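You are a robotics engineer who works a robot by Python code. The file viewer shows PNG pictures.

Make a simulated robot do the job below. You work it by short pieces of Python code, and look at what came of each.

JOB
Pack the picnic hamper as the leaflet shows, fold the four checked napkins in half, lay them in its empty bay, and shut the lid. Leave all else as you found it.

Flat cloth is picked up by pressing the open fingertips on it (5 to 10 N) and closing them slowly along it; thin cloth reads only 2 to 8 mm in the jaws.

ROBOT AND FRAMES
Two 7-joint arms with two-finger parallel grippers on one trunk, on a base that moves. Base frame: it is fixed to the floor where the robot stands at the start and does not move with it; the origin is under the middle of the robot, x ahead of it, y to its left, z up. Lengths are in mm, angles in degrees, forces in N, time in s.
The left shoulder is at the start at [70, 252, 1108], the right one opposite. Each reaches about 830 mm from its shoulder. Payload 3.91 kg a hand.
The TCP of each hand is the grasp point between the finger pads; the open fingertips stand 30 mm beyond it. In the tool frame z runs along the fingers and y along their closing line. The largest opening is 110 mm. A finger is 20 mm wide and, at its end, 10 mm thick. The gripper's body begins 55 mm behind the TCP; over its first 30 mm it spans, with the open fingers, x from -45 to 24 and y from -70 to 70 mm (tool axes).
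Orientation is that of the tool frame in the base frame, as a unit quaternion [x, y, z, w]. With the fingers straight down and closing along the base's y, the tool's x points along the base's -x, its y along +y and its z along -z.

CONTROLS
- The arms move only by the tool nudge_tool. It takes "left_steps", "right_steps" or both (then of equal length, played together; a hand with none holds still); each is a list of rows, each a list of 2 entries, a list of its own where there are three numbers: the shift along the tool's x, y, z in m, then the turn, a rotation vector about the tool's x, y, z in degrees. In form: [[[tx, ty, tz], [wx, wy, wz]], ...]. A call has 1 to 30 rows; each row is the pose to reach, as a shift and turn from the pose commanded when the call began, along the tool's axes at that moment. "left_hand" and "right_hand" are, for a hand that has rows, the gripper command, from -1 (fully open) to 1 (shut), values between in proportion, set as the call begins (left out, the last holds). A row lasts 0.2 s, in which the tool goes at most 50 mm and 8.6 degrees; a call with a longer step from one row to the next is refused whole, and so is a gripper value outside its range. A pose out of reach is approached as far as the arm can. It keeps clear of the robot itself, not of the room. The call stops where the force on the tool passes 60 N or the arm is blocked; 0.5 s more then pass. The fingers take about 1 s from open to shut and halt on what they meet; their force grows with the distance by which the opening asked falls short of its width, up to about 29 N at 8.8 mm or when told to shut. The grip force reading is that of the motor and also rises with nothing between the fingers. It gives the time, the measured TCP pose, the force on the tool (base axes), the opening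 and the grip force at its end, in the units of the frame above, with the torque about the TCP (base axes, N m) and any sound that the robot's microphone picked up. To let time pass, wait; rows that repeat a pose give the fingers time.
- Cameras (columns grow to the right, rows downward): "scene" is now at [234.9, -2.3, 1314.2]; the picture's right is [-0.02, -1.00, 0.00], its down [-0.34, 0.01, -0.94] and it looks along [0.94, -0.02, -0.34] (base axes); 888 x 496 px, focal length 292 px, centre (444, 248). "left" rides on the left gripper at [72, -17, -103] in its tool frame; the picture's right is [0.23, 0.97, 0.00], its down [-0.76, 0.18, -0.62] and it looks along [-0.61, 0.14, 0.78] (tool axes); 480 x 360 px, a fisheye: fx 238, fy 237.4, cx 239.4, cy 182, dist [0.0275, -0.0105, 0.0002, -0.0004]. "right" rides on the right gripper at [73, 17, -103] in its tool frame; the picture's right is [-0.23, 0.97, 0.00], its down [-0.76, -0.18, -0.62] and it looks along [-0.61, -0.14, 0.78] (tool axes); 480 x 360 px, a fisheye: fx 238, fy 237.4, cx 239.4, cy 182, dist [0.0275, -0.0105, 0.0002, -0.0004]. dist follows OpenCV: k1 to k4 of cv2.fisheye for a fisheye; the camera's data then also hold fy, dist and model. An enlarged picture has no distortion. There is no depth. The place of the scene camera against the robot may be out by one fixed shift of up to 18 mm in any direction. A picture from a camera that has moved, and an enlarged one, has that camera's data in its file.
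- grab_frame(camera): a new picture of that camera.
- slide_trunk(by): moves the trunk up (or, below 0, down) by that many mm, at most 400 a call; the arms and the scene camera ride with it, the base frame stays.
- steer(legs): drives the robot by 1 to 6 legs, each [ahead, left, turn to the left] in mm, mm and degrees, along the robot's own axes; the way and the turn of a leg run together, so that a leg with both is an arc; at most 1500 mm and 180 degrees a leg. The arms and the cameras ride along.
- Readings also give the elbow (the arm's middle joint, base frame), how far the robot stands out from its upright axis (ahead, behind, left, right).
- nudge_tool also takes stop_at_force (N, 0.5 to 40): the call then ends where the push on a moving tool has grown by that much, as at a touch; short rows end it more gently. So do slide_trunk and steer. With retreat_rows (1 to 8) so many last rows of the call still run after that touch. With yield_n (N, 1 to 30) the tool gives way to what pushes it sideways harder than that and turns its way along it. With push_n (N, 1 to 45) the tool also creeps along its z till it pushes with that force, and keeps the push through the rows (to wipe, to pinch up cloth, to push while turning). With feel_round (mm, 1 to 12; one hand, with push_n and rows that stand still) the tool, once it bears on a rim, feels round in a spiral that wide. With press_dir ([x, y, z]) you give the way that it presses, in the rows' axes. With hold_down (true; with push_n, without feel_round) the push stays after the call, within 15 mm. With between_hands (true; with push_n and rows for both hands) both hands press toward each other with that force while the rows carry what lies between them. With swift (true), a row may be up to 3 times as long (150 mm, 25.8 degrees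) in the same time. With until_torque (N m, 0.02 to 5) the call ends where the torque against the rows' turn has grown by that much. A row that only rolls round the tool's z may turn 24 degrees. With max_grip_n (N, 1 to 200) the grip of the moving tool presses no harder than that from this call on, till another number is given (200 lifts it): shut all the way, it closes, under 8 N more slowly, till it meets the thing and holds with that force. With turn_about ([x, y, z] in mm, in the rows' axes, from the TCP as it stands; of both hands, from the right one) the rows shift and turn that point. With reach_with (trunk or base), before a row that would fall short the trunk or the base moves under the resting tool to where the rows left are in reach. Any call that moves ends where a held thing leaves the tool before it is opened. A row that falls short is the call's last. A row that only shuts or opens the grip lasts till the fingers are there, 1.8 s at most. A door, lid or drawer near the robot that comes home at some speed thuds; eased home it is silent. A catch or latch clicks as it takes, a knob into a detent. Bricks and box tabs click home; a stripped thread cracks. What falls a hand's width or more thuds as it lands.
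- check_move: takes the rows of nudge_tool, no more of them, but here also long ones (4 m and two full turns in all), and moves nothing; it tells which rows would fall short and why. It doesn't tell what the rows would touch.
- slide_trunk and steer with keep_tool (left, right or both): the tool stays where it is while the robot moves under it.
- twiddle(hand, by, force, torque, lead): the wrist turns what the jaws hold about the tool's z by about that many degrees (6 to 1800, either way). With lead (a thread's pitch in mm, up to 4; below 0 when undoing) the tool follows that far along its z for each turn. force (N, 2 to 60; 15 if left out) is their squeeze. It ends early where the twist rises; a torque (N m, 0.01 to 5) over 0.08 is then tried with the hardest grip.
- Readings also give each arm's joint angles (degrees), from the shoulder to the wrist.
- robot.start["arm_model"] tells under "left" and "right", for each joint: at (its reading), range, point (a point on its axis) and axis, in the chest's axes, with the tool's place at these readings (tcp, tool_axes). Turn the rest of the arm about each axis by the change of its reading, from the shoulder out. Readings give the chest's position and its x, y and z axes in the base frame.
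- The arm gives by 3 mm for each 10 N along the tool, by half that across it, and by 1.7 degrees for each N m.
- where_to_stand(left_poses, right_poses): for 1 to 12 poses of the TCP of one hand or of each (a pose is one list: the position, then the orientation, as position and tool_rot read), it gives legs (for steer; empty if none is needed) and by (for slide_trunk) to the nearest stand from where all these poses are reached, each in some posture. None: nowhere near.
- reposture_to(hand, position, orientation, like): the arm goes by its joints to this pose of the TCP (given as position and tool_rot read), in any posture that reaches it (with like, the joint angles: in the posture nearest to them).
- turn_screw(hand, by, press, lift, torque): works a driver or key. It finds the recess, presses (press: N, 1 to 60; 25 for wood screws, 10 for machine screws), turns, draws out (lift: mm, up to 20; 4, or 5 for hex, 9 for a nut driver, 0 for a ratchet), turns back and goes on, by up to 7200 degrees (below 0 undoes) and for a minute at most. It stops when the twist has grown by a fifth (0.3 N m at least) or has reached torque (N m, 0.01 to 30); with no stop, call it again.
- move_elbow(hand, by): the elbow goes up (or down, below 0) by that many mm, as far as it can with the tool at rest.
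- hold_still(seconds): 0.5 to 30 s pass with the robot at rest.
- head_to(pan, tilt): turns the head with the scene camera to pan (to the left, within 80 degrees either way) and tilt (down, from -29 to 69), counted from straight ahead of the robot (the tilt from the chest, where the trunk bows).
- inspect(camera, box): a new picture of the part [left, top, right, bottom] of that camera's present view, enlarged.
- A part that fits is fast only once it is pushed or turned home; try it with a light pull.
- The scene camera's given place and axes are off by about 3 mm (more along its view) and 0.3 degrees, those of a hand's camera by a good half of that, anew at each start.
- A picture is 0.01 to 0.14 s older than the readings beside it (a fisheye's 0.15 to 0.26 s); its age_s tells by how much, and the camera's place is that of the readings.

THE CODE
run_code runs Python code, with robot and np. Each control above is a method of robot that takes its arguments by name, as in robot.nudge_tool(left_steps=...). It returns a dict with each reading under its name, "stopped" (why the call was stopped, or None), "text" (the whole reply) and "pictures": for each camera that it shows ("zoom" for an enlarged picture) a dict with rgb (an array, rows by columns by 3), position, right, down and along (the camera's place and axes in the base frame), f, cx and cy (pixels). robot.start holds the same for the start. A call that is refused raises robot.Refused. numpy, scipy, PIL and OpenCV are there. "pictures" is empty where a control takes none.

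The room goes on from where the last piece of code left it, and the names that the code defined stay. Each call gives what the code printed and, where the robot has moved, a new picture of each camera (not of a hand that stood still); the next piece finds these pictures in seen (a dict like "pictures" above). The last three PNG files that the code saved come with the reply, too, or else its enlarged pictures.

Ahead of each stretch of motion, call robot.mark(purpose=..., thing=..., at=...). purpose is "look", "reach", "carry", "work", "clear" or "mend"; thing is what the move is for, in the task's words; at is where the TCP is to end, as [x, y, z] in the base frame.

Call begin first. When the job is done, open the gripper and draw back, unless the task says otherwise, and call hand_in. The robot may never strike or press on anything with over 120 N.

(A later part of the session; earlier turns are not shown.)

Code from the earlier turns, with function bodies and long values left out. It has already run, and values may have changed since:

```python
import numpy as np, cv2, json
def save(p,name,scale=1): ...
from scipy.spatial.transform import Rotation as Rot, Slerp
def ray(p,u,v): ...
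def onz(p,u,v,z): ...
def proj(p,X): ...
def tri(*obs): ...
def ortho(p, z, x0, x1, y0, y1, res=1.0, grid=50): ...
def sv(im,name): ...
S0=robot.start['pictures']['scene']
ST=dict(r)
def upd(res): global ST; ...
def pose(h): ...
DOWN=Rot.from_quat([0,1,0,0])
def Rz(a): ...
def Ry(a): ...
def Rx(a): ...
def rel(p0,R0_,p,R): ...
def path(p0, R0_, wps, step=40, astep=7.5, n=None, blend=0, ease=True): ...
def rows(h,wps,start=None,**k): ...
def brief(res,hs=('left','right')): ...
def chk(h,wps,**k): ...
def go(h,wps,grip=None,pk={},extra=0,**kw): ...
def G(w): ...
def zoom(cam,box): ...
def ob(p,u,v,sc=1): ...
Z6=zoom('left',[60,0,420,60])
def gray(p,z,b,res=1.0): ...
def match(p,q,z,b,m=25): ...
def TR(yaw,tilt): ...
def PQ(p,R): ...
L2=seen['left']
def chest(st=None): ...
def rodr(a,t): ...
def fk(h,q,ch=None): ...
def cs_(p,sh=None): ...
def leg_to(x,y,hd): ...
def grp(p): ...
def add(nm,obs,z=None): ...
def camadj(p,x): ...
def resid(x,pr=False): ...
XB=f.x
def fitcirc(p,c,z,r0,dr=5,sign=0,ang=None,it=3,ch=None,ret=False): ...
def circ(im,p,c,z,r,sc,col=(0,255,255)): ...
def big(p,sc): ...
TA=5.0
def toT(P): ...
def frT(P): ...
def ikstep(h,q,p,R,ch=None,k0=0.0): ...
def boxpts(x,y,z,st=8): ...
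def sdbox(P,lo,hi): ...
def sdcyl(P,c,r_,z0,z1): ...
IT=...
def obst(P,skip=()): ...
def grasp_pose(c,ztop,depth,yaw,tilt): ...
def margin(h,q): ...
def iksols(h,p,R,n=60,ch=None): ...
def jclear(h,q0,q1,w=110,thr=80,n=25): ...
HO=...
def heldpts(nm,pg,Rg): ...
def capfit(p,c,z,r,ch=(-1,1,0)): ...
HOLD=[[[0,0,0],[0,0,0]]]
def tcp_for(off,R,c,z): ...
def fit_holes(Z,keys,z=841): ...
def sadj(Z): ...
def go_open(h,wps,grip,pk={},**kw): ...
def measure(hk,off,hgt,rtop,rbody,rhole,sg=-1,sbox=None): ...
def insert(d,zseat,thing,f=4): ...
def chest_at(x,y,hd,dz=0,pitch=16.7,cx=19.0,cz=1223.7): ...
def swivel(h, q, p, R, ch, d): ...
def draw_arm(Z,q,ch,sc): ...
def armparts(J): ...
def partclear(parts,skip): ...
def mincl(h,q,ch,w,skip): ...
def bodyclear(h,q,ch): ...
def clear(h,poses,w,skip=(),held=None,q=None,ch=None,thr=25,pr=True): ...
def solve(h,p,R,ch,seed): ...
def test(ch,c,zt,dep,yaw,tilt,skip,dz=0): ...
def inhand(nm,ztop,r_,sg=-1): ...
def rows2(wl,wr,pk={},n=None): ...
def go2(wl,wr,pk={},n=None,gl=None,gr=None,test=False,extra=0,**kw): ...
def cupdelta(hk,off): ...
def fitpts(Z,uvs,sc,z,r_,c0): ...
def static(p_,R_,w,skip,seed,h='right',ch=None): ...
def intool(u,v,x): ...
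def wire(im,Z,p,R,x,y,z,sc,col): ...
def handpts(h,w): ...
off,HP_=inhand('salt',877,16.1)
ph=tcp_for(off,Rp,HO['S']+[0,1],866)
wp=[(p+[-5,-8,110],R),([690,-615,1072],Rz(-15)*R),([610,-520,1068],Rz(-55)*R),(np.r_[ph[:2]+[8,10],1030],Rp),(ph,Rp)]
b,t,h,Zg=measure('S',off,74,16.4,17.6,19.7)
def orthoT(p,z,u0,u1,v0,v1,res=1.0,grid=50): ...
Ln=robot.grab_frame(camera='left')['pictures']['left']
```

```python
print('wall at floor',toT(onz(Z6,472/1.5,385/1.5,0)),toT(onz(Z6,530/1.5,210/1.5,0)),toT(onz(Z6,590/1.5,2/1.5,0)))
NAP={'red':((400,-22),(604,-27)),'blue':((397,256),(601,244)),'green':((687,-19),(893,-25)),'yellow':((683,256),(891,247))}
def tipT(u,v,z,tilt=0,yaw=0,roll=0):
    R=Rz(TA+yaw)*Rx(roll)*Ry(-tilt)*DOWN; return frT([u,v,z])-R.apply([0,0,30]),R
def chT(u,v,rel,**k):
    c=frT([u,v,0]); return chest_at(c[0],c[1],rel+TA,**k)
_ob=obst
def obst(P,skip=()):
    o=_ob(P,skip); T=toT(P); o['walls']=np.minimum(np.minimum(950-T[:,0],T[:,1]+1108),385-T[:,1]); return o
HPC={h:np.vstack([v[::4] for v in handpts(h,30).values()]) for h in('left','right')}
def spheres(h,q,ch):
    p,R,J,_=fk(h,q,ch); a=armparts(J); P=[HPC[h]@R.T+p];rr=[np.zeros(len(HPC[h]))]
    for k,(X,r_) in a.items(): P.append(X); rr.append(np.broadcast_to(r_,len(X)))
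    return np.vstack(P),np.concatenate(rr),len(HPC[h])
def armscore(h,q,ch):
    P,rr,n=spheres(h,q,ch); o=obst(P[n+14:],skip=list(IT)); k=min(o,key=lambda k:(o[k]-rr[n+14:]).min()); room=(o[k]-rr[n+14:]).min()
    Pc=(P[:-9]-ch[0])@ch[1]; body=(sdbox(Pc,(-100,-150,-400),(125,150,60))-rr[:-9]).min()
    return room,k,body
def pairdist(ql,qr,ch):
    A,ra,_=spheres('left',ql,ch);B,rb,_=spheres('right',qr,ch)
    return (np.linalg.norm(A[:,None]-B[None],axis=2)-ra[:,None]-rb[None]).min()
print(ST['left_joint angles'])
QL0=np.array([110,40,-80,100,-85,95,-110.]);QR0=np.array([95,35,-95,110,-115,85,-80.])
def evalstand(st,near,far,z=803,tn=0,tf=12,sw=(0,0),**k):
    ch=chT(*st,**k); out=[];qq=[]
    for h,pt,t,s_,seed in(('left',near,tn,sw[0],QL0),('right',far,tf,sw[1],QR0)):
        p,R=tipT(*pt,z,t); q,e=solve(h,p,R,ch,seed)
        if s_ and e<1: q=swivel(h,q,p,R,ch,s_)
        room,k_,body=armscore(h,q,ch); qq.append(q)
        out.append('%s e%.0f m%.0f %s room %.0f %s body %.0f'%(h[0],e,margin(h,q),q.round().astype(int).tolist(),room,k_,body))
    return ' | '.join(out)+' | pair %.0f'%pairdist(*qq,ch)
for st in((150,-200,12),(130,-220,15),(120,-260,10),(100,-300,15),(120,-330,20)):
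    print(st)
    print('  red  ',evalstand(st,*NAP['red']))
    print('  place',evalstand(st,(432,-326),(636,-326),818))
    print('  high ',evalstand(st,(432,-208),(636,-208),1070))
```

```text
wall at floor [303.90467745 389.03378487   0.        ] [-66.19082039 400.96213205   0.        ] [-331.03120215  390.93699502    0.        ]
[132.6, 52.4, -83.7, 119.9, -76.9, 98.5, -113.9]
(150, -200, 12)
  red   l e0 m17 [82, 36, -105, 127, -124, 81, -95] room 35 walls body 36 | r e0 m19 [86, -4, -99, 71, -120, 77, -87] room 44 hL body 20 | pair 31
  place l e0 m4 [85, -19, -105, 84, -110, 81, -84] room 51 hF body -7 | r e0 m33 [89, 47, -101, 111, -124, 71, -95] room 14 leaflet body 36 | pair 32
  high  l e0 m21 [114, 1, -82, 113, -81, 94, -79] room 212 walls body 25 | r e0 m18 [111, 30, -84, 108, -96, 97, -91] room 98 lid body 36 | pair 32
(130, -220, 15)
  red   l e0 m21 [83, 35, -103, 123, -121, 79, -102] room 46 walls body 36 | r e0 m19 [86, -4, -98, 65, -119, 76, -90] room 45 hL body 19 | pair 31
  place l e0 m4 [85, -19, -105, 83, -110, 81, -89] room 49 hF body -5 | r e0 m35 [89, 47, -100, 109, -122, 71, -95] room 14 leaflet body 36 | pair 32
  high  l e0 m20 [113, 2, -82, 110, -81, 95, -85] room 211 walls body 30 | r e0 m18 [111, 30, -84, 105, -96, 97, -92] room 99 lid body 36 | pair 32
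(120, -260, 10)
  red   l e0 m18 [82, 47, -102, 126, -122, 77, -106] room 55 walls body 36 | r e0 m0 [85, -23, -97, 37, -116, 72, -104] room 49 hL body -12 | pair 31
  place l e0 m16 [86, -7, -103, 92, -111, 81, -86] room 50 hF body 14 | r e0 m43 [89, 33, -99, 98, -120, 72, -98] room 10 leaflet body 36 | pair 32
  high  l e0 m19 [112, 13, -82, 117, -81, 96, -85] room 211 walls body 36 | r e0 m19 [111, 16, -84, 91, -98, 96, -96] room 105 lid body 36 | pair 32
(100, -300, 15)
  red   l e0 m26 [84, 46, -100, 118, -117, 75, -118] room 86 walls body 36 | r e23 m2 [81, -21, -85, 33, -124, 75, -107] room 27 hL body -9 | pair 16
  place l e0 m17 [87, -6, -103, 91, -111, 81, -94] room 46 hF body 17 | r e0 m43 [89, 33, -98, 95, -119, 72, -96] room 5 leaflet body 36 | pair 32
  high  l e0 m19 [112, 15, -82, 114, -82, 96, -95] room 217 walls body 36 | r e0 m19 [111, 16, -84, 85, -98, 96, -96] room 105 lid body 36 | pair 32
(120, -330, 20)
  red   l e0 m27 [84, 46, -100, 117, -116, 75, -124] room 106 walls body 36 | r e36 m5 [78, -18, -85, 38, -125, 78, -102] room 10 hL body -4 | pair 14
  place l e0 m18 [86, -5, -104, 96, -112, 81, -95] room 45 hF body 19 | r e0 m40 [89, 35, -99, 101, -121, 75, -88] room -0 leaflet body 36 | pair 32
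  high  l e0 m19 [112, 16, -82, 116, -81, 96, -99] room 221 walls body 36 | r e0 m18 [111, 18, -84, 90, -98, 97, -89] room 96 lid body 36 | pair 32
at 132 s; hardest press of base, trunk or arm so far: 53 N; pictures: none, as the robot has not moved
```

```python
def obst(P,skip=()):
    o=_ob(P,skip); T=toT(P); o['walls']=np.minimum(np.minimum(952-T[:,0],T[:,1]+1108),390-T[:,1]); return o
def hipok(st):
    u,v,rel=st; a=np.radians(rel)
    c=[(u+x*np.cos(a)-y*np.sin(a),v+x*np.sin(a)+y*np.cos(a)) for x,y in((-30,-195),(-30,195),(40,0),(36,320),(-280,200))]
    return round(345-max(x[0] for x in c[:3])),round(390-max(x[1] for x in c))
for nm,sts,tn,tf in(('green',((230,-100,20),(230,-50,25),(220,-50,35),(200,0,35),(240,0,15),(250,50,10)),10,22),
               ('blue',((60,-90,60),(80,-120,55),(60,-60,50),(100,-100,50),(40,-100,65)),0,15),
               ('yellow',((240,-40,45),(230,-80,50),(215,-90,60),(260,-40,35),(200,-60,55)),15,25)):
    for st in sts:
        print(nm,st,hipok(st))
        for sw in((0,15),(-25,15)):
            print('   ',sw,evalstand(st,*NAP[nm],tn=tn,tf=tf,sw=sw))
```

```text
green (230, -100, 20) (76, 177)
    (0, 15) l e0 m23 [87, 0, -101, 78, -116, 71, -116] room 87 walls body 27 | r e0 m36 [95, 14, -111, 59, -112, 57, -102] room -53 lid body 36 | pair 32
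    (-25, 15) l e0 m23 [73, 0, -82, 78, -132, 84, -124] room 96 walls body 27 | r e0 m36 [95, 14, -111, 59, -112, 57, -102] room -53 lid body 36 | pair 32
green (230, -50, 25) (60, 135)
    (0, 15) l e0 m9 [86, -14, -102, 66, -115, 71, -119] room 96 walls body 2 | r e0 m34 [97, 31, -113, 76, -117, 57, -95] room -58 lid body 36 | pair 32
    (-25, 15) l e0 m10 [73, -13, -84, 66, -133, 82, -126] room 104 walls body 3 | r e0 m34 [97, 31, -113, 76, -117, 57, -95] room -58 lid body 36 | pair 32
green (220, -50, 35) (38, 157)
    (0, 15) l e48 m0 [73, -23, -87, 53, -132, 80, -138] room 124 walls body -12 | r e0 m33 [97, 46, -114, 86, -121, 57, -89] room -65 lid body 36 | pair 42
    (-25, 15) l e48 m0 [73, -23, -87, 53, -132, 80, -138] room 124 walls body -12 | r e0 m33 [97, 46, -114, 86, -121, 57, -89] room -65 lid body 36 | pair 42
green (200, 0, 35) (58, 107)
    (0, 15) l e70 m2 [82, -21, -97, 64, -119, 71, -125] room 51 walls body -9 | r e0 m33 [97, 53, -114, 86, -120, 54, -94] room -56 lid body 36 | pair 76
    (-25, 15) l e70 m2 [82, -21, -97, 64, -119, 71, -125] room 51 walls body -9 | r e0 m33 [97, 53, -114, 86, -120, 54, -94] room -56 lid body 36 | pair 76
green (240, 0, 15) (66, 72)
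    (0, 15) l e0 m14 [87, -9, -102, 72, -117, 73, -106] room 63 walls body 11 | r e0 m34 [97, 24, -113, 72, -115, 55, -102] room -52 lid body 36 | pair 32
    (-25, 15) l e0 m14 [73, -9, -84, 72, -134, 85, -115] room 67 walls body 12 | r e0 m34 [97, 24, -113, 72, -115, 55, -102] room -52 lid body 36 | pair 32
green (250, 50, 10) (56, 19)
    (0, 15) l e0 m12 [86, -11, -103, 71, -117, 74, -100] room 19 walls body 7 | r e0 m34 [97, 24, -113, 73, -115, 53, -106] room -48 lid body 36 | pair 31
    (-25, 15) l e0 m12 [73, -11, -85, 71, -135, 86, -109] room 19 walls body 8 | r e0 m34 [97, 24, -113, 73, -115, 53, -106] room -48 lid body 36 | pair 31
blue (60, -90, 60) (131, 289)
    (0, 15) l e0 m1 [87, -13, -99, 53, -103, 75, -171] room 40 walls body 4 | r e0 m38 [96, 36, -109, 79, -110, 68, -69] room 96 walls body 36 | pair 23
    (-25, 15) l e0 m-3 [77, -13, -80, 53, -123, 85, -175] room 58 walls body 4 | r e0 m38 [96, 36, -109, 79, -110, 68, -69] room 96 walls body 36 | pair 23
blue (80, -120, 55) (122, 297)
    (0, 15) l e0 m5 [88, -1, -98, 64, -104, 75, -167] room 21 walls body 26 | r e0 m39 [95, 22, -108, 66, -107, 69, -73] room 96 walls body 36 | pair 23
    (-25, 15) l e0 m0 [77, -1, -79, 64, -122, 87, -172] room 42 walls body 25 | r e0 m39 [95, 22, -108, 66, -107, 69, -73] room 96 walls body 36 | pair 23
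blue (60, -60, 50) (155, 217)
    (0, 15) l e0 m17 [88, 0, -99, 71, -105, 76, -155] room -37 walls body 27 | r e0 m38 [96, 25, -109, 73, -109, 68, -74] room 96 walls body 36 | pair 23
    (-25, 15) l e0 m11 [75, 0, -80, 71, -123, 88, -161] room -16 walls body 27 | r e0 m38 [96, 25, -109, 73, -109, 68, -74] room 96 walls body 36 | pair 23
blue (100, -100, 50) (115, 257)
    (0, 15) l e0 m16 [88, 9, -99, 79, -106, 75, -156] room -33 walls body 36 | r e0 m39 [95, 17, -108, 68, -108, 70, -71] room 96 walls body 36 | pair 23
    (-25, 15) l e0 m10 [75, 9, -79, 79, -122, 89, -162] room -10 walls body 36 | r e0 m39 [95, 17, -108, 68, -108, 70, -71] room 96 walls body 36 | pair 23
blue (40, -100, 65) (141, 322)
    (0, 15) l e38 m3 [86, -18, -99, 51, -104, 75, -169] room 68 walls body -4 | r e0 m38 [96, 43, -109, 80, -110, 67, -69] room 96 walls body 36 | pair 59
    (-25, 15) l e38 m3 [86, -18, -99, 51, -104, 75, -169] room 68 walls body -4 | r e0 m38 [96, 43, -109, 80, -110, 67, -69] room 96 walls body 36 | pair 59
yellow (240, -40, 45) (-12, 178)
    (0, 15) l e0 m18 [87, -4, -98, 61, -112, 62, -154] room -32 walls body 20 | r e0 m36 [94, 17, -111, 52, -112, 62, -87] room 69 lid body 36 | pair 34
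    (-25, 15) l e0 m11 [75, -4, -78, 61, -129, 72, -161] room -12 walls body 19 | r e0 m36 [94, 17, -111, 52, -112, 62, -87] room 69 lid body 36 | pair 34
yellow (230, -80, 50) (-15, 237)
    (0, 15) l e0 m2 [86, -13, -95, 43, -107, 60, -170] room 42 walls body 5 | r e0 m37 [93, 17, -110, 43, -109, 61, -90] room 72 lid body 36 | pair 34
    (-25, 15) l e0 m-3 [77, -13, -75, 43, -127, 68, -175] room 57 walls body 4 | r e0 m37 [93, 17, -110, 43, -109, 61, -90] room 72 lid body 36 | pair 34
yellow (215, -90, 60) (-24, 289)
    (0, 15) l e59 m5 [94, -17, -103, 46, -102, 51, -167] room 47 walls body -3 | r e0 m36 [94, 34, -111, 56, -112, 61, -83] room 66 lid body 36 | pair 72
    (-25, 15) l e59 m5 [94, -17, -103, 46, -102, 51, -167] room 47 walls body -3 | r e0 m36 [94, 34, -111, 56, -112, 61, -83] room 66 lid body 36 | pair 72
yellow (260, -40, 35) (-2, 147)
    (0, 15) l e0 m32 [87, 14, -98, 81, -117, 63, -140] room -92 walls body 36 | r e0 m21 [91, -2, -110, 31, -109, 60, -98] room 91 lid body 23 | pair 34
    (-25, 15) l e0 m23 [73, 13, -78, 81, -130, 76, -149] room -72 walls body 36 | r e0 m21 [91, -2, -110, 31, -109, 60, -98] room 91 lid body 23 | pair 34
yellow (200, -60, 55) (2, 237)
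    (0, 15) l e40 m3 [89, -20, -103, 40, -101, 54, -168] room 44 walls body -7 | r e0 m37 [94, 30, -110, 53, -111, 60, -88] room 81 lid body 36 | pair 65
    (-25, 15) l e40 m3 [89, -20, -103, 40, -101, 54, -168] room 44 walls body -7 | r e0 m37 [94, 30, -110, 53, -111, 60, -88] room 81 lid body 36 | pair 65
at 132 s; hardest press of base, trunk or arm so far: 53 N; pictures: none, as the robot has not moved
```

```python
QL0=np.array([100,30,-105,95,-110,75,-80.]);QR0=np.array([95,35,-100,120,-115,80,-60.])
def evalstand(st,near,far,z=803,tn=0,tf=10,sw=(0,0),**k):
    ch=chT(*st,**k); out=[];qq=[]
    for h,pt,t,s_,seed in(('left',far,tf,sw[0],QL0),('right',near,tn,sw[1],QR0)):
        p,R=tipT(*pt,z,t); q,e=solve(h,p,R,ch,seed)
        if s_ and e<1: q=swivel(h,q,p,R,ch,s_)
        room,k_,body=armscore(h,q,ch); qq.append(q)
        out.append('%s e%.0f m%.0f %s room %.0f %s body %.0f'%(h[0],e,margin(h,q),q.round().astype(int).tolist(),room,k_,body))
    return ' | '.join(out)+' | pair %.0f'%pairdist(*qq,ch)
def eval1(st,h,p,R,sw=0):
    ch=chT(*st); q,e=solve(h,p,R,ch,QL0 if h=='left' else QR0)
    if sw and e<1: q=swivel(h,q,p,R,ch,sw)
    room,k_,body=armscore(h,q,ch); return '%s e%.0f m%.0f %s room %.0f %s body %.0f'%(h[0],e,margin(h,q),q.round().astype(int).tolist(),room,k_,body)
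for st in((90,-170,-10),(110,-200,-10),(110,-200,-5),(120,-230,-5),(90,-220,-12),(110,-190,0)):
    print(st)
    print('  red  ',evalstand(st,*NAP['red']))
    print('  place',evalstand(st,(432,-326),(636,-326),818))
    print('  high ',evalstand(st,(432,-208),(636,-208),1070))
    for sw in(0,18):
        print('  blue ',sw,eval1(st,'left',*tipT(500,150,803,-12,-90),sw))
        print('  yell ',sw,eval1(st,'left',*tipT(705,175,803,15,45),sw))
```

```text
(90, -170, -10)
  red   l e0 m36 [96, 43, -111, 101, -115, 62, -102] room 87 walls body 36 | r e0 m1 [83, -22, -105, 74, -109, 79, -89] room 47 hL body -11 | pair 35
  place l e0 m14 [92, -9, -102, 47, -104, 69, -108] room 53 lid body 10 | r e0 m31 [93, 28, -108, 113, -111, 73, -100] room 52 hF body 36 | pair 34
  high  l e0 m26 [117, 17, -92, 84, -90, 89, -103] room 109 lid body 36 | r e0 m20 [113, 11, -83, 110, -81, 95, -90] room 199 leaflet body 36 | pair 34
  blue  0 l e74 m1 [105, 56, -134, 124, -127, 71, -171] room 18 walls body 36
  yell  0 l e0 m40 [94, 52, -107, 77, -109, 61, -90] room 41 walls body 36
  blue  18 l e74 m1 [105, 56, -134, 124, -127, 71, -171] room 18 walls body 36
  yell  18 l e0 m22 [105, 49, -125, 77, -101, 53, -87] room 54 walls body 36
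(110, -200, -10)
  red   l e0 m35 [96, 48, -112, 107, -118, 62, -101] room 88 walls body 36 | r e39 m0 [73, -23, -95, 72, -121, 90, -89] room 28 hL body -12 | pair 22
  place l e0 m22 [93, -1, -104, 63, -107, 70, -100] room 53 lid body 25 | r e0 m29 [92, 24, -108, 115, -113, 75, -94] room 52 hF body 36 | pair 34
  high  l e0 m26 [117, 23, -93, 94, -90, 89, -100] room 109 lid body 36 | r e0 m20 [113, 6, -83, 110, -82, 95, -85] room 186 leaflet body 36 | pair 34
  blue  0 l e105 m4 [96, 62, -123, 130, -132, 80, -168] room 24 walls body 36
  yell  0 l e0 m39 [94, 57, -108, 82, -110, 60, -90] room 46 walls body 36
  blue  18 l e105 m4 [96, 62, -123, 130, -132, 80, -168] room 24 walls body 36
  yell  18 l e0 m21 [106, 54, -126, 82, -103, 52, -88] room 59 walls body 36
(110, -200, -5)
  red   l e0 m36 [96, 41, -111, 102, -116, 62, -104] room 92 walls body 36 | r e0 m0 [83, -23, -105, 74, -110, 79, -84] room 46 hL body -12 | pair 35
  place l e0 m14 [92, -9, -103, 54, -106, 70, -106] room 53 lid body 11 | r e0 m25 [92, 30, -108, 119, -115, 75, -90] room 52 hF body 36 | pair 34
  high  l e0 m26 [117, 16, -92, 88, -90, 89, -104] room 109 lid body 36 | r e0 m20 [113, 10, -83, 114, -81, 95, -81] room 179 leaflet body 36 | pair 34
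  blue  0 l e92 m2 [104, 54, -133, 125, -130, 72, -170] room 32 walls body 36
  yell  0 l e0 m40 [94, 49, -107, 76, -109, 61, -93] room 55 walls body 36
  blue  18 l e92 m2 [104, 54, -133, 125, -130, 72, -170] room 32 walls body 36
  yell  18 l e0 m22 [104, 46, -125, 76, -100, 53, -91] room 68 walls body 36
(120, -230, -5)
  red   l e0 m35 [96, 46, -112, 105, -117, 61, -106] room 98 walls body 36 | r e38 m1 [63, -22, -85, 71, -133, 99, -95] room -5 hF body -11 | pair 22
  place l e0 m21 [93, -2, -104, 65, -108, 70, -101] room 53 lid body 23 | r e0 m26 [91, 25, -108, 118, -115, 76, -86] room 52 hF body 36 | pair 34
  high  l e0 m26 [117, 22, -92, 94, -90, 89, -103] room 109 lid body 36 | r e0 m19 [112, 5, -82, 111, -82, 96, -78] room 174 leaflet body 36 | pair 34
  blue  0 l e113 m4 [103, 57, -131, 128, -132, 76, -168] room 47 walls body 36
  yell  0 l e0 m40 [94, 53, -107, 77, -109, 59, -96] room 68 walls body 36
  blue  18 l e113 m4 [103, 57, -131, 128, -132, 76, -168] room 47 walls body 36
  yell  18 l e0 m22 [105, 50, -125, 77, -101, 52, -94] room 80 walls body 36
(90, -220, -12)
  red   l e0 m35 [96, 53, -112, 105, -116, 60, -105] room 99 walls body 36 | r e42 m0 [72, -23, -94, 73, -122, 88, -95] room 25 hL body -12 | pair 42
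  place l e0 m27 [94, 4, -104, 65, -106, 69, -101] room 53 lid body 35 | r e0 m36 [92, 18, -107, 108, -110, 75, -98] room 52 hF body 36 | pair 34
  high  l e0 m26 [118, 28, -93, 94, -90, 89, -103] room 109 lid body 36 | r e0 m19 [112, 0, -83, 102, -83, 96, -90] room 197 leaflet body 27 | pair 34
  blue  0 l e113 m0 [99, 67, -123, 128, -129, 80, -172] room 38 walls body 36
  yell  0 l e0 m39 [94, 59, -108, 77, -107, 58, -95] room 69 walls body 36
  blue  18 l e113 m0 [99, 67, -123, 128, -129, 80, -172] room 38 walls body 36
  yell  18 l e0 m21 [105, 56, -126, 77, -100, 51, -93] room 81 walls body 36
(110, -190, 0)
  red   l e0 m37 [96, 33, -110, 97, -114, 62, -107] room 96 walls body 36 | r e0 m7 [84, -16, -104, 81, -111, 79, -78] room 47 hL body -1 | pair 35
  place l e0 m3 [90, -20, -103, 40, -105, 69, -114] room 53 lid body -7 | r e0 m20 [92, 37, -109, 124, -117, 74, -87] room 52 hF body 36 | pair 33
  high  l e0 m26 [116, 8, -91, 80, -90, 89, -107] room 109 lid body 36 | r e0 m20 [113, 17, -83, 120, -80, 95, -77] room 175 leaflet body 36 | pair 34
  blue  0 l e77 m1 [112, 42, -142, 121, -125, 64, -171] room 42 walls body 36
  yell  0 l e0 m41 [94, 40, -106, 70, -108, 62, -96] room 62 walls body 36
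  blue  18 l e77 m1 [112, 42, -142, 121, -125, 64, -171] room 42 walls body 36
  yell  18 l e0 m24 [103, 37, -123, 70, -98, 54, -94] room 74 walls body 36
at 132 s; hardest press of base, trunk or arm so far: 53 N; pictures: none, as the robot has not moved
```

```python
def virt(st):
    c=frT([st[0],st[1],0]); x,y,hd_=ST['robot x, y, heading']; D=Rz(hd_-(st[2]+TA))
    return lambda pr:(D.apply(pr[0]-c)+[x,y,0],D*pr[1])
def vcheck(st,seqL,seqR):
    f=virt(st); a=[rel(*pose('left'),*f(x)) for x in seqL]; b=[rel(*pose('right'),*f(x)) for x in seqR]
    return robot.check_move(left_steps=a,right_steps=b)['text']
def seqs(tn=0,tf=10,tnp=0):
    L=[tipT(604,-27,1050,tf),tipT(604,-27,803,tf),tipT(604,-27,950,tf),tipT(636,-120,1070,tf),tipT(636,-208,1070,tf),tipT(636,-208,920,tf),tipT(636,-326,818,tf)]
    Rr=[tipT(400,-200,1050,tn),tipT(400,-22,803,tn),tipT(400,-22,950,tn),tipT(432,-120,1070,tnp),tipT(432,-208,1070,tnp),tipT(432,-208,920,tnp),tipT(432,-326,818,tnp)]
    return L,Rr
for st in((110,-190,-3),(90,-180,-5),(130,-190,-3),(100,-170,-8),(100,-200,0),(80,-200,-2)):
    print(st,vcheck(st,*seqs(tn=-8,tf=8))[:330])
```

```text
(110, -190, -3) right hand would fall short: row 2 (row 2: the arm would meet the robot's body; short by 11.0 mm and 0.0 degrees; another posture of the arm reaches the last pose; with reach_with the robot looks for a place from which the rows are in reach)
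(90, -180, -5) right hand would fall short: row 2, 3 (row 2: the arm would meet the robot's body; short by 11.0 mm and 0.0 degrees; another posture of the arm reaches the last pose; with reach_with the robot looks for a place from which the rows are in reach)
(130, -190, -3) right hand would fall short: row 2 (row 2: the arm would meet the robot's body; short by 11.0 mm and 0.0 degrees; another posture of the arm reaches the last pose; with reach_with the robot looks for a place from which the rows are in reach)
(100, -170, -8) right hand would fall short: row 2, 3 (row 2: the arm would meet the robot's body; short by 20.0 mm and 0.0 degrees; another posture of the arm reaches the last pose; with reach_with the robot looks for a place from which the rows are in reach)
(100, -200, 0) left hand would fall short: row 7 (row 7: the arm would meet the robot's body; short by 10.0 mm and 0.0 degrees; the last pose is in reach with the trunk moved by -50.0 mm; with reach_with the robot looks for a place from which the rows are in reach)
(80, -200, -2) left hand would fall short: row 7 (row 7: the arm would meet the robot's body; short by 11.0 mm and 0.0 degrees; the last pose is in reach with the trunk moved by -100.0 mm; with reach_with the robot looks for a place from which the rows are in reach)
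right hand would fall short: row 2, 3 (row 2: the arm would meet the robot's b
at 132 s; hardest press of base, trunk or arm so far: 53 N; pictures: scene
```

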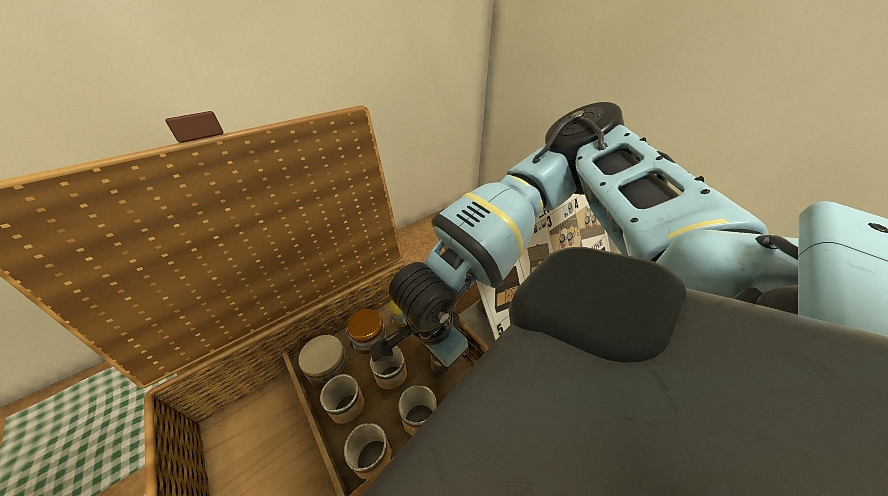

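```python
def trunk_kw(d): # d: mm below the present height
    return dict(dz=-1.06*d,pitch=16.7+0.125*d,cx=19+0.335*d)
def virt(st,d=0):
    c,Rc_=chT(*st,**trunk_kw(d)); c0,R0c=chest(); D=Rot.from_matrix(R0c@Rc_.T)
    return lambda pr:(D.apply(pr[0]-c)+c0,D*pr[1])
def vcheck(st,seqL,seqR,d=0):
    f=virt(st,d); a=[rel(*pose('left'),*f(x)) for x in seqL]; b=[rel(*pose('right'),*f(x)) for x in seqR]
    return robot.check_move(left_steps=a,right_steps=b)['text'].split('; with reach_with')[0]
def seqs(tn=0,tf=10,tnp=0,zc=1050):
    L=[tipT(604,-27,1000,tf),tipT(604,-27,803,tf),tipT(604,-27,950,tf),tipT(636,-120,zc,tf),tipT(636,-208,zc,tf),tipT(636,-208,920,tf),tipT(636,-326,818,tf)]
    Rr=[tipT(400,-200,1000,tn),tipT(400,-22,803,tn),tipT(400,-22,950,tn),tipT(432,-120,zc,tnp),tipT(432,-208,zc,tnp),tipT(432,-208,920,tnp),tipT(432,-326,818,tnp)]
    return L,Rr
for d in(40,70,100):
  for st in((90,-190,-2),(70,-180,-2),(60,-200,0),(90,-160,-3),(90,-220,0)):
    print(d,st,vcheck(st,*seqs(tn=0,tf=8),d=d)[:230])
st=(75,-190,-2)
for d in (70,100):
    k=trunk_kw(d)
    print('  red  ',evalstand(st,*NAP['red'],**k))
    print('  place',evalstand(st,(432,-326),(636,-326),818,**k))
    print('  high ',evalstand(st,(432,-208),(636,-208),1050,**k))
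```

```text
40 (90, -190, -2) every row is in reach
40 (70, -180, -2) left hand would fall short: row 7 (row 7: the arm would meet the robot's body; short by 18.0 mm and 0.0 degrees; the last pose is in reach with the trunk moved by -50.0 mm
40 (60, -200, 0) left hand would fall short: row 7 (row 7: the arm would meet the robot's body; short by 22.0 mm and 0.0 degrees; the last pose is in reach with the trunk moved by -50.0 mm
40 (90, -160, -3) left hand would fall short: row 7 (row 7: the arm would meet the robot's body; short by 17.0 mm and 0.0 degrees; the last pose is in reach with the trunk moved by -100.0 mm
40 (90, -220, 0) right hand would fall short: row 2, 3 (row 2: the arm would meet the robot's body; short by 22.0 mm and 0.0 degrees; another posture of the arm reaches the last pose
70 (90, -190, -2) right hand would fall short: row 3 (row 3: the arm would meet the robot's body; short by 61.0 mm and 0.0 degrees; another posture of the arm reaches the last pose
70 (70, -180, -2) left hand would fall short: row 7 (row 7: the arm would meet the robot's body; short by 6.0 mm and 0.0 degrees; the last pose is in reach with the trunk moved by -50.0 mm
70 (60, -200, 0) left hand would fall short: row 7 (row 7: the arm would meet the robot's body; short by 9.0 mm and 0.0 degrees; the last pose is in reach with the trunk moved by -50.0 mm
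70 (90, -160, -3) left hand would fall short: row 7 (row 7: the arm would meet the robot's body; short by 7.0 mm and 0.0 degrees; the last pose is in reach with the trunk moved by -50.0 mm
70 (90, -220, 0) right hand would fall short: row 2, 3 (row 2: the arm would meet the robot's body; short by 21.0 mm and 0.0 degrees; another posture of the arm reaches the last pose
100 (90, -190, -2) right hand would fall short: row 2, 3, 4, 5, 6 (row 2: the arm would meet the robot's body; short by 11.0 mm and 0.0 degrees; another posture of the arm reaches the last pose
100 (70, -180, -2) right hand would fall short: row 3, 5, 6 (row 3: the arm would meet the robot's body; short by 44.0 mm and 0.0 degrees; another posture of the arm reaches the last pose
100 (60, -200, 0) right hand would fall short: row 3, 5 (row 3: the arm would meet the robot's body; short by 81.0 mm and 0.0 degrees; another posture of the arm reaches the last pose
100 (90, -160, -3) right hand would fall short: row 4, 5, 6 (row 4: the arm would meet the robot's body; short by 43.0 mm and 0.0 degrees; another posture of the arm reaches the last pose
100 (90, -220, 0) right hand would fall short: row 2, 3, 4, 5, 6 (row 2: the arm would meet the robot's body; short by 40.0 mm and 0.0 degrees; another posture of the arm reaches the last pose
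  red   l e0 m41 [110, 39, -103, 103, -108, 71, -109] room 80 walls body 36 | r e0 m6 [98, -17, -96, 84, -106, 87, -80] room 30 hL body -3 | pair 35
  place l e0 m9 [106, -14, -97, 50, -103, 77, -111] room 53 hL body 3 | r e0 m18 [105, 37, -99, 126, -106, 83, -91] room 45 hF body 36 | pair 34
  high  l e0 m20 [128, 9, -86, 76, -88, 95, -110] room 105 lid body 36 | r e0 m13 [124, 14, -75, 112, -75, 102, -81] room 145 leaflet body 36 | pair 34
  red   l e0 m37 [115, 40, -100, 107, -106, 75, -109] room 72 walls body 36 | r e0 m6 [104, -17, -93, 87, -104, 91, -77] room 20 hF body -3 | pair 35
  place l e0 m11 [113, -12, -95, 56, -103, 80, -108] room 46 hL body 6 | r e0 m14 [110, 38, -95, 130, -102, 87, -89] room 38 leaflet body 36 | pair 34
  high  l e0 m17 [134, 8, -84, 76, -87, 98, -110] room 105 lid body 36 | r e0 m9 [130, 13, -71, 111, -72, 106, -79] room 135 leaflet body 36 | pair 34
at 132 s; hardest press of base, trunk or arm so far: 53 N; pictures: scene
```

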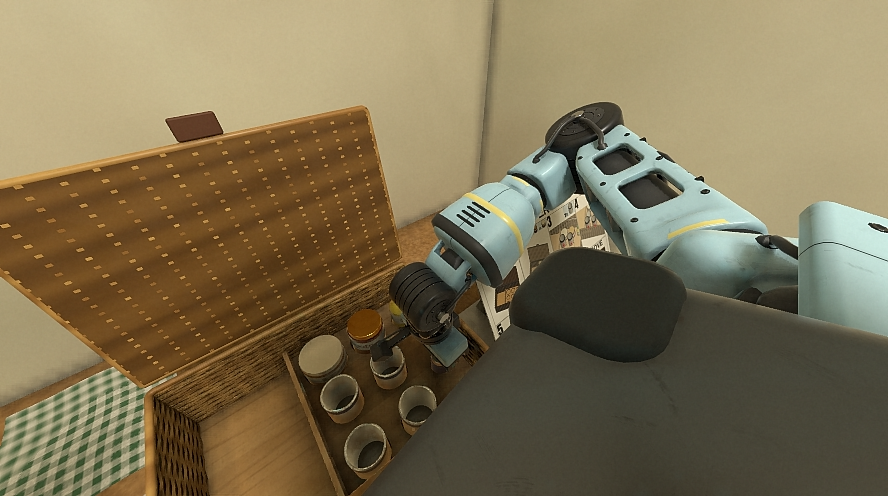

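```python
A=(110,-105,-2);B=(110,-275,-2)
L,Rr=seqs(tn=0,tf=8)
print('A',vcheck(A,L[:3]+[tipT(636,-30,1065,8)],Rr[:3]+[tipT(432,-30,1065,0)]))
print('B',vcheck(B,L[4:],[tipT(432,-300,1050,0)]+Rr[5:]))
print('  red  ',evalstand(A,*NAP['red'],sw=(0,12)))
print('  place',evalstand(B,(432,-326),(636,-326),818,sw=(0,12)))
print('  high ',evalstand(B,(432,-208),(636,-208),1065,sw=(0,12)))
for Gs in((255,-60,-8),(240,-90,-10),(260,-100,-5)): print('  green',evalstand(Gs,*NAP['green'],tn=5,tf=15,sw=(0,12)))
f=virt(A); preL=f(tipT(604,-27,1000,8)); preR=f(tipT(400,-22,1000,0)); print(toT(preL[0]),toT(preR[0]))
p,R=pose('right')
wr=[(p+[0,0,75],R),([525,-500,1030],Rz(15)*R),preR]; wl=[preL]
a=path(*pose('left'),wl,blend=15);b=path(p,R,wr,blend=15);n=max(len(a),len(b))
qr=clear('right',path(p,R,wr,blend=15,n=n),46,skip=['salt'],thr=40); ql=clear('left',path(*pose('left'),wl,n=n),46,thr=60); print(pairdist(ql,qr,chest()))
go2(wl,wr,dict(blend=15),test=True)
```

```text
A every row is in reach
B every row is in reach
  red   l e0 m38 [95, 23, -109, 93, -114, 66, -100] room 76 walls body 36 | r e0 m17 [94, -6, -113, 97, -107, 71, -73] room 64 hL body 16 | pair 35
  place l e0 m24 [94, 1, -104, 68, -107, 69, -105] room 53 lid body 29 | r e0 m30 [99, 17, -115, 114, -109, 68, -79] room 52 hF body 36 | pair 34
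  high  l e0 m28 [117, 24, -93, 94, -90, 87, -108] room 108 lid body 36 | r e0 m24 [120, 1, -90, 105, -77, 87, -79] room 205 leaflet body 28 | pair 34
  green l e0 m37 [93, 14, -105, 59, -107, 60, -118] room 66 walls body 36 | r e0 m16 [96, -7, -113, 76, -101, 66, -99] room 18 lid body 14 | pair 24
  green l e0 m42 [93, 20, -105, 62, -106, 59, -120] room 66 walls body 36 | r e0 m7 [94, -16, -112, 63, -98, 67, -106] room 29 lid body -0 | pair 22
  green l e0 m39 [93, 16, -105, 62, -107, 59, -121] room 66 walls body 36 | r e0 m13 [95, -10, -112, 73, -101, 67, -97] room 12 lid body 9 | pair 21
[ 584.31261123 -195.22325181 1032.72780579] [ 387.76119696 -231.58731664 1032.24297893]
16 rows; ik err 0.0 margin 6 (4, 3) q [117, -4, -97, 108, -83, 80, -72] elbow [556.0, -462.0, 1274.0] {'fing/hR': (22, 0), 'fore2/leaflet': (26, 0), 'body/hR': (33, 0)}
16 rows; ik err 0.2 margin 17 (6, 0) q [112, 28, -97, 102, -94, 83, -103] elbow [389.0, 95.0, 1246.0] {'fing/hL': (57, 15)}
39.75594274428967
16 every row is in reach
at 132 s; hardest press of base, trunk or arm so far: 53 N; pictures: scene
```

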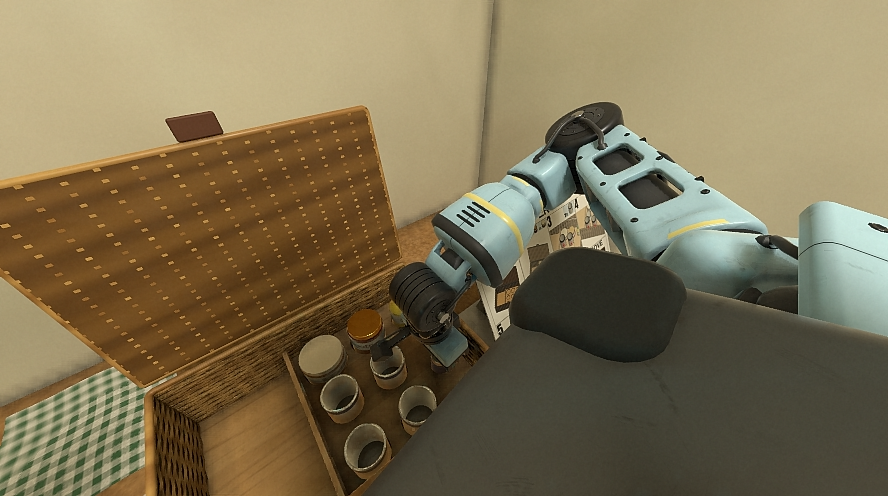

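```python
a,b=rows2(wl,wr,dict(blend=15))
robot.mark(purpose="clear",thing="salt shaker, then both hands toward the red napkin",at=list(preR[0]))
res=upd(robot.nudge_tool(left_steps=HOLD+a,right_steps=HOLD+b,left_hand=G(46),right_hand=G(46))); brief(res)
save(zoom('scene',[270,260,520,496]),'a.png',1.5)
ZbL=zoom('left',[60,0,330,200]); save(ZbL,'b.png',1.5)
ZbR=zoom('right',[60,0,400,230]); save(ZbR,'c.png',1.5)
```

```text
t=136.8 stopped=None
 left p=[599.2, -143.6, 1032.5] q=[-0.147, 0.987, 0.01, 0.071] F=[0.0, -0.3, 0.0] T=[0.02, 0.02, 0.02] open=45.7 gf=0.1
   j=[111.8, 27.7, -96.4, 101.9, -94.2, 83.1, -103.4] elbow=[389.0, 95.9, 1244.0]
 right p=[406.6, -197.8, 1034.4] q=[-0.147, 0.989, 0.004, 0.0] F=[0.2, -0.1, -0.2] T=[0.02, 0.02, -0.01] open=45.9 gf=0.1
   j=[116.4, -3.2, -96.5, 108.3, -83.0, 79.9, -71.6] elbow=[557.1, -464.0, 1272.9] 
   left joints allow a turn about the tool's z of: [60.0, -280.0] | right joints allow a turn about the tool's z of: [250.0, -100.0] | hardest press of base, trunk or arm so far: 53 N
at 137 s; hardest press of base, trunk or arm so far: 53 N; pictures: scene, right, left, a.png, b.png, c.png
```

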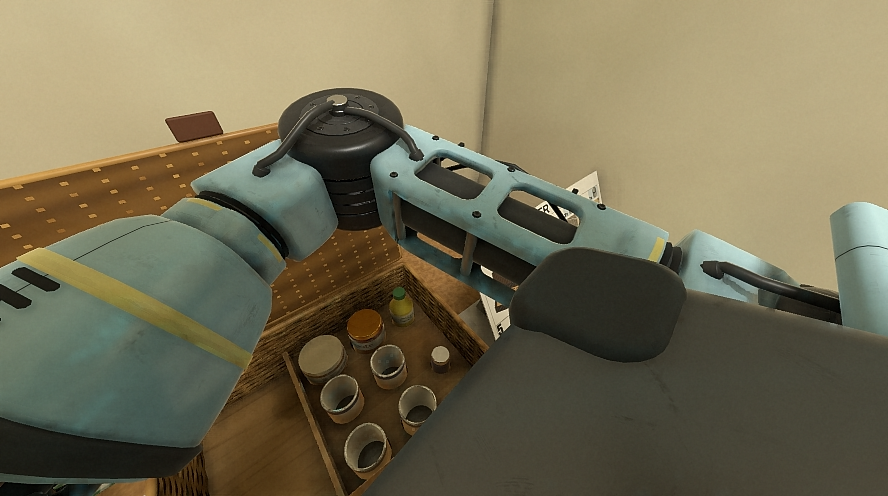

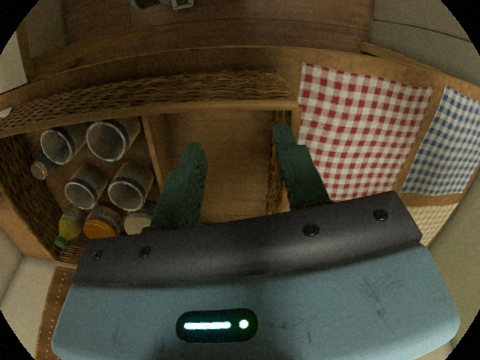

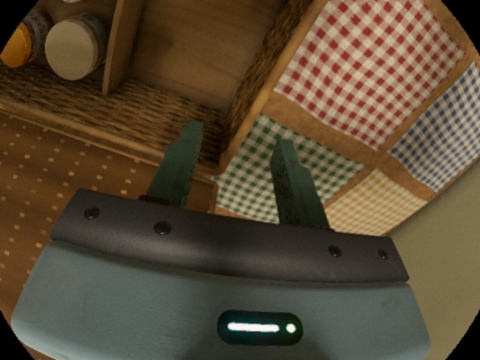

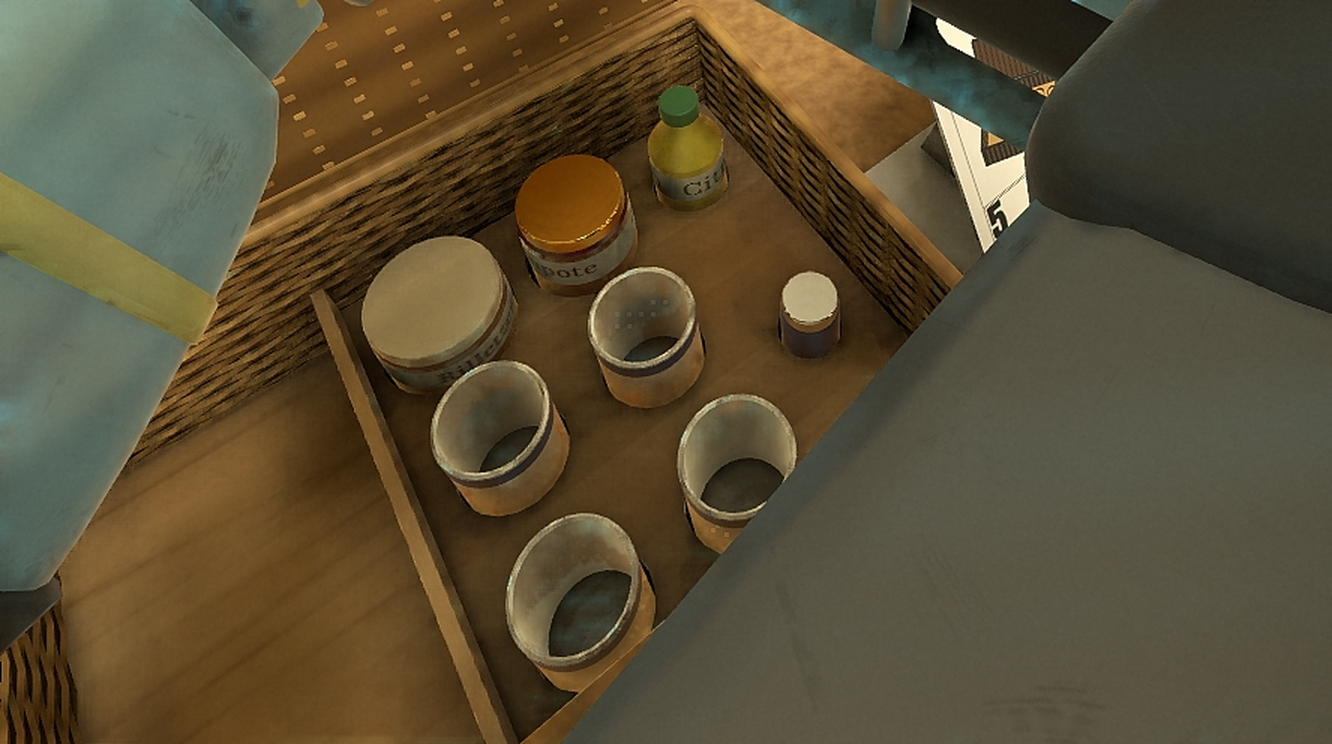

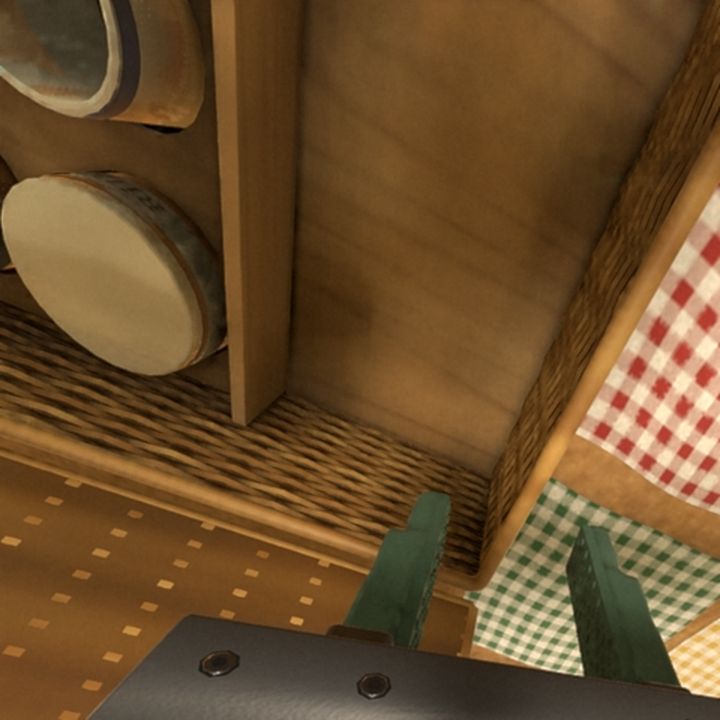

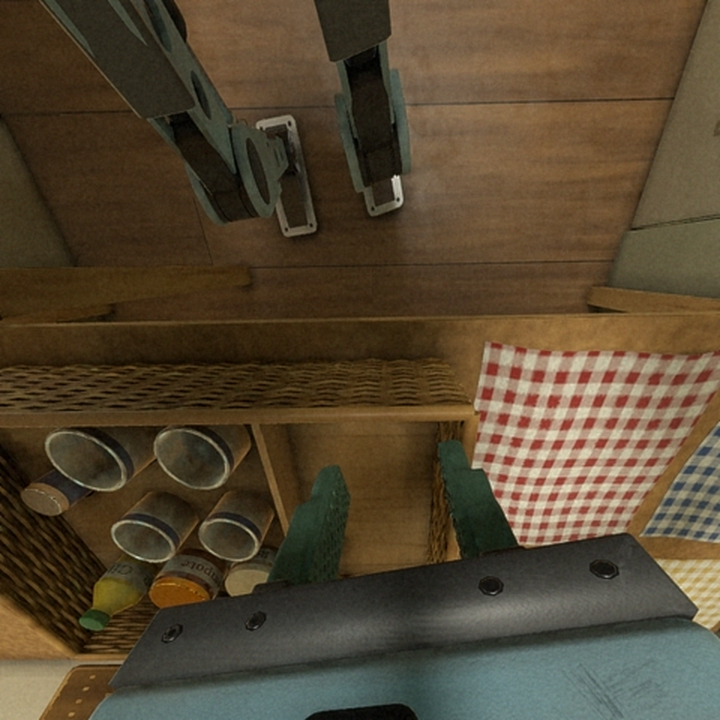

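```python
for u,v,z in((288,395,808),(490,480,808),(304,60,808),(690,40,808),(246,424,870),(233,10,870),(214,10,870),(478,580,940),(715,135,940)): print('L',toT(onz(ZbL,u/1.5,v/1.5,z)).round())
for u,v,z in((468,412,940),(257,426,870),(290,426,808),(438,426,808),(486,342,803)): print('R',toT(onz(ZbR,u/1.5,v/1.5,z)).round())
def drive(st,thing,purpose):
    c=frT([st[0],st[1],0]); lg=leg_to(c[0],c[1],st[2]+TA)
    x,y,h0=ST['robot x, y, heading']; pr=Rz(st[2]+TA-h0).apply(pose('right')[0]-[x,y,0])+c
    robot.mark(purpose=purpose,thing=thing,at=[float(k) for k in pr])
    res=upd(robot.steer(legs=[lg])); brief(res); x,y,h0=ST['robot x, y, heading']; print('stand',toT([x,y,0]).round(1),h0-TA,res['stands out']); return res
r=drive(A,"red napkin","reach")
Ln,Rn=[robot.grab_frame(camera=c)['pictures'][c] for c in('left','right')]
ZL_=zoom('left',[80,0,400,200]);ZR_=zoom('right',[80,40,400,240])
sv(np.hstack([orthoT(ZL_,803,340,680,-190,140,0.5,50),orthoT(ZR_,803,340,680,-190,140,0.5,50)]),'a.png')
```

```text
L [ 684. -341.  808.]
L [ 683. -179.  808.]
L [ 518. -343.  808.]
L [ 438. -183.  808.]
L [ 679. -343.  870.]
L [ 515. -346.  870.]
L [ 517. -352.  870.]
L [ 674. -181.  940.]
L [ 475. -185.  940.]
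R [ 386. -183.  940.]
R [ 419. -349.  870.]
R [ 445. -341.  808.]
R [ 449. -182.  808.]
R [ 370. -142.  803.]
t=139.6 stopped=None
 left p=[596.7, 25.7, 1032.6] q=[-0.045, 0.996, 0.001, 0.071] F=[0.3, 0.0, 0.0] T=[0.01, 0.06, -0.01] open=45.7 gf=0.0
   j=[111.8, 27.8, -96.4, 102.0, -94.2, 83.1, -103.4] elbow=[439.9, 302.1, 1243.8]
 right p=[396.5, 11.6, 1034.7] q=[-0.044, 0.999, 0.004, 0.001] F=[0.3, -0.1, -0.2] T=[0.03, 0.04, -0.01] open=45.9 gf=0.0
   j=[116.4, -3.2, -96.5, 108.5, -83.0, 79.9, -71.3] elbow=[491.0, -280.0, 1273.1] 
   hardest press of base, trunk or arm so far: 53 N
stand [ 109.1 -107.1    0. ] -1.9 [520.0, 280.0, 440.0, 310.0]
at 140 s; hardest press of base, trunk or arm so far: 53 N; pictures: scene, right, left, a.png
```

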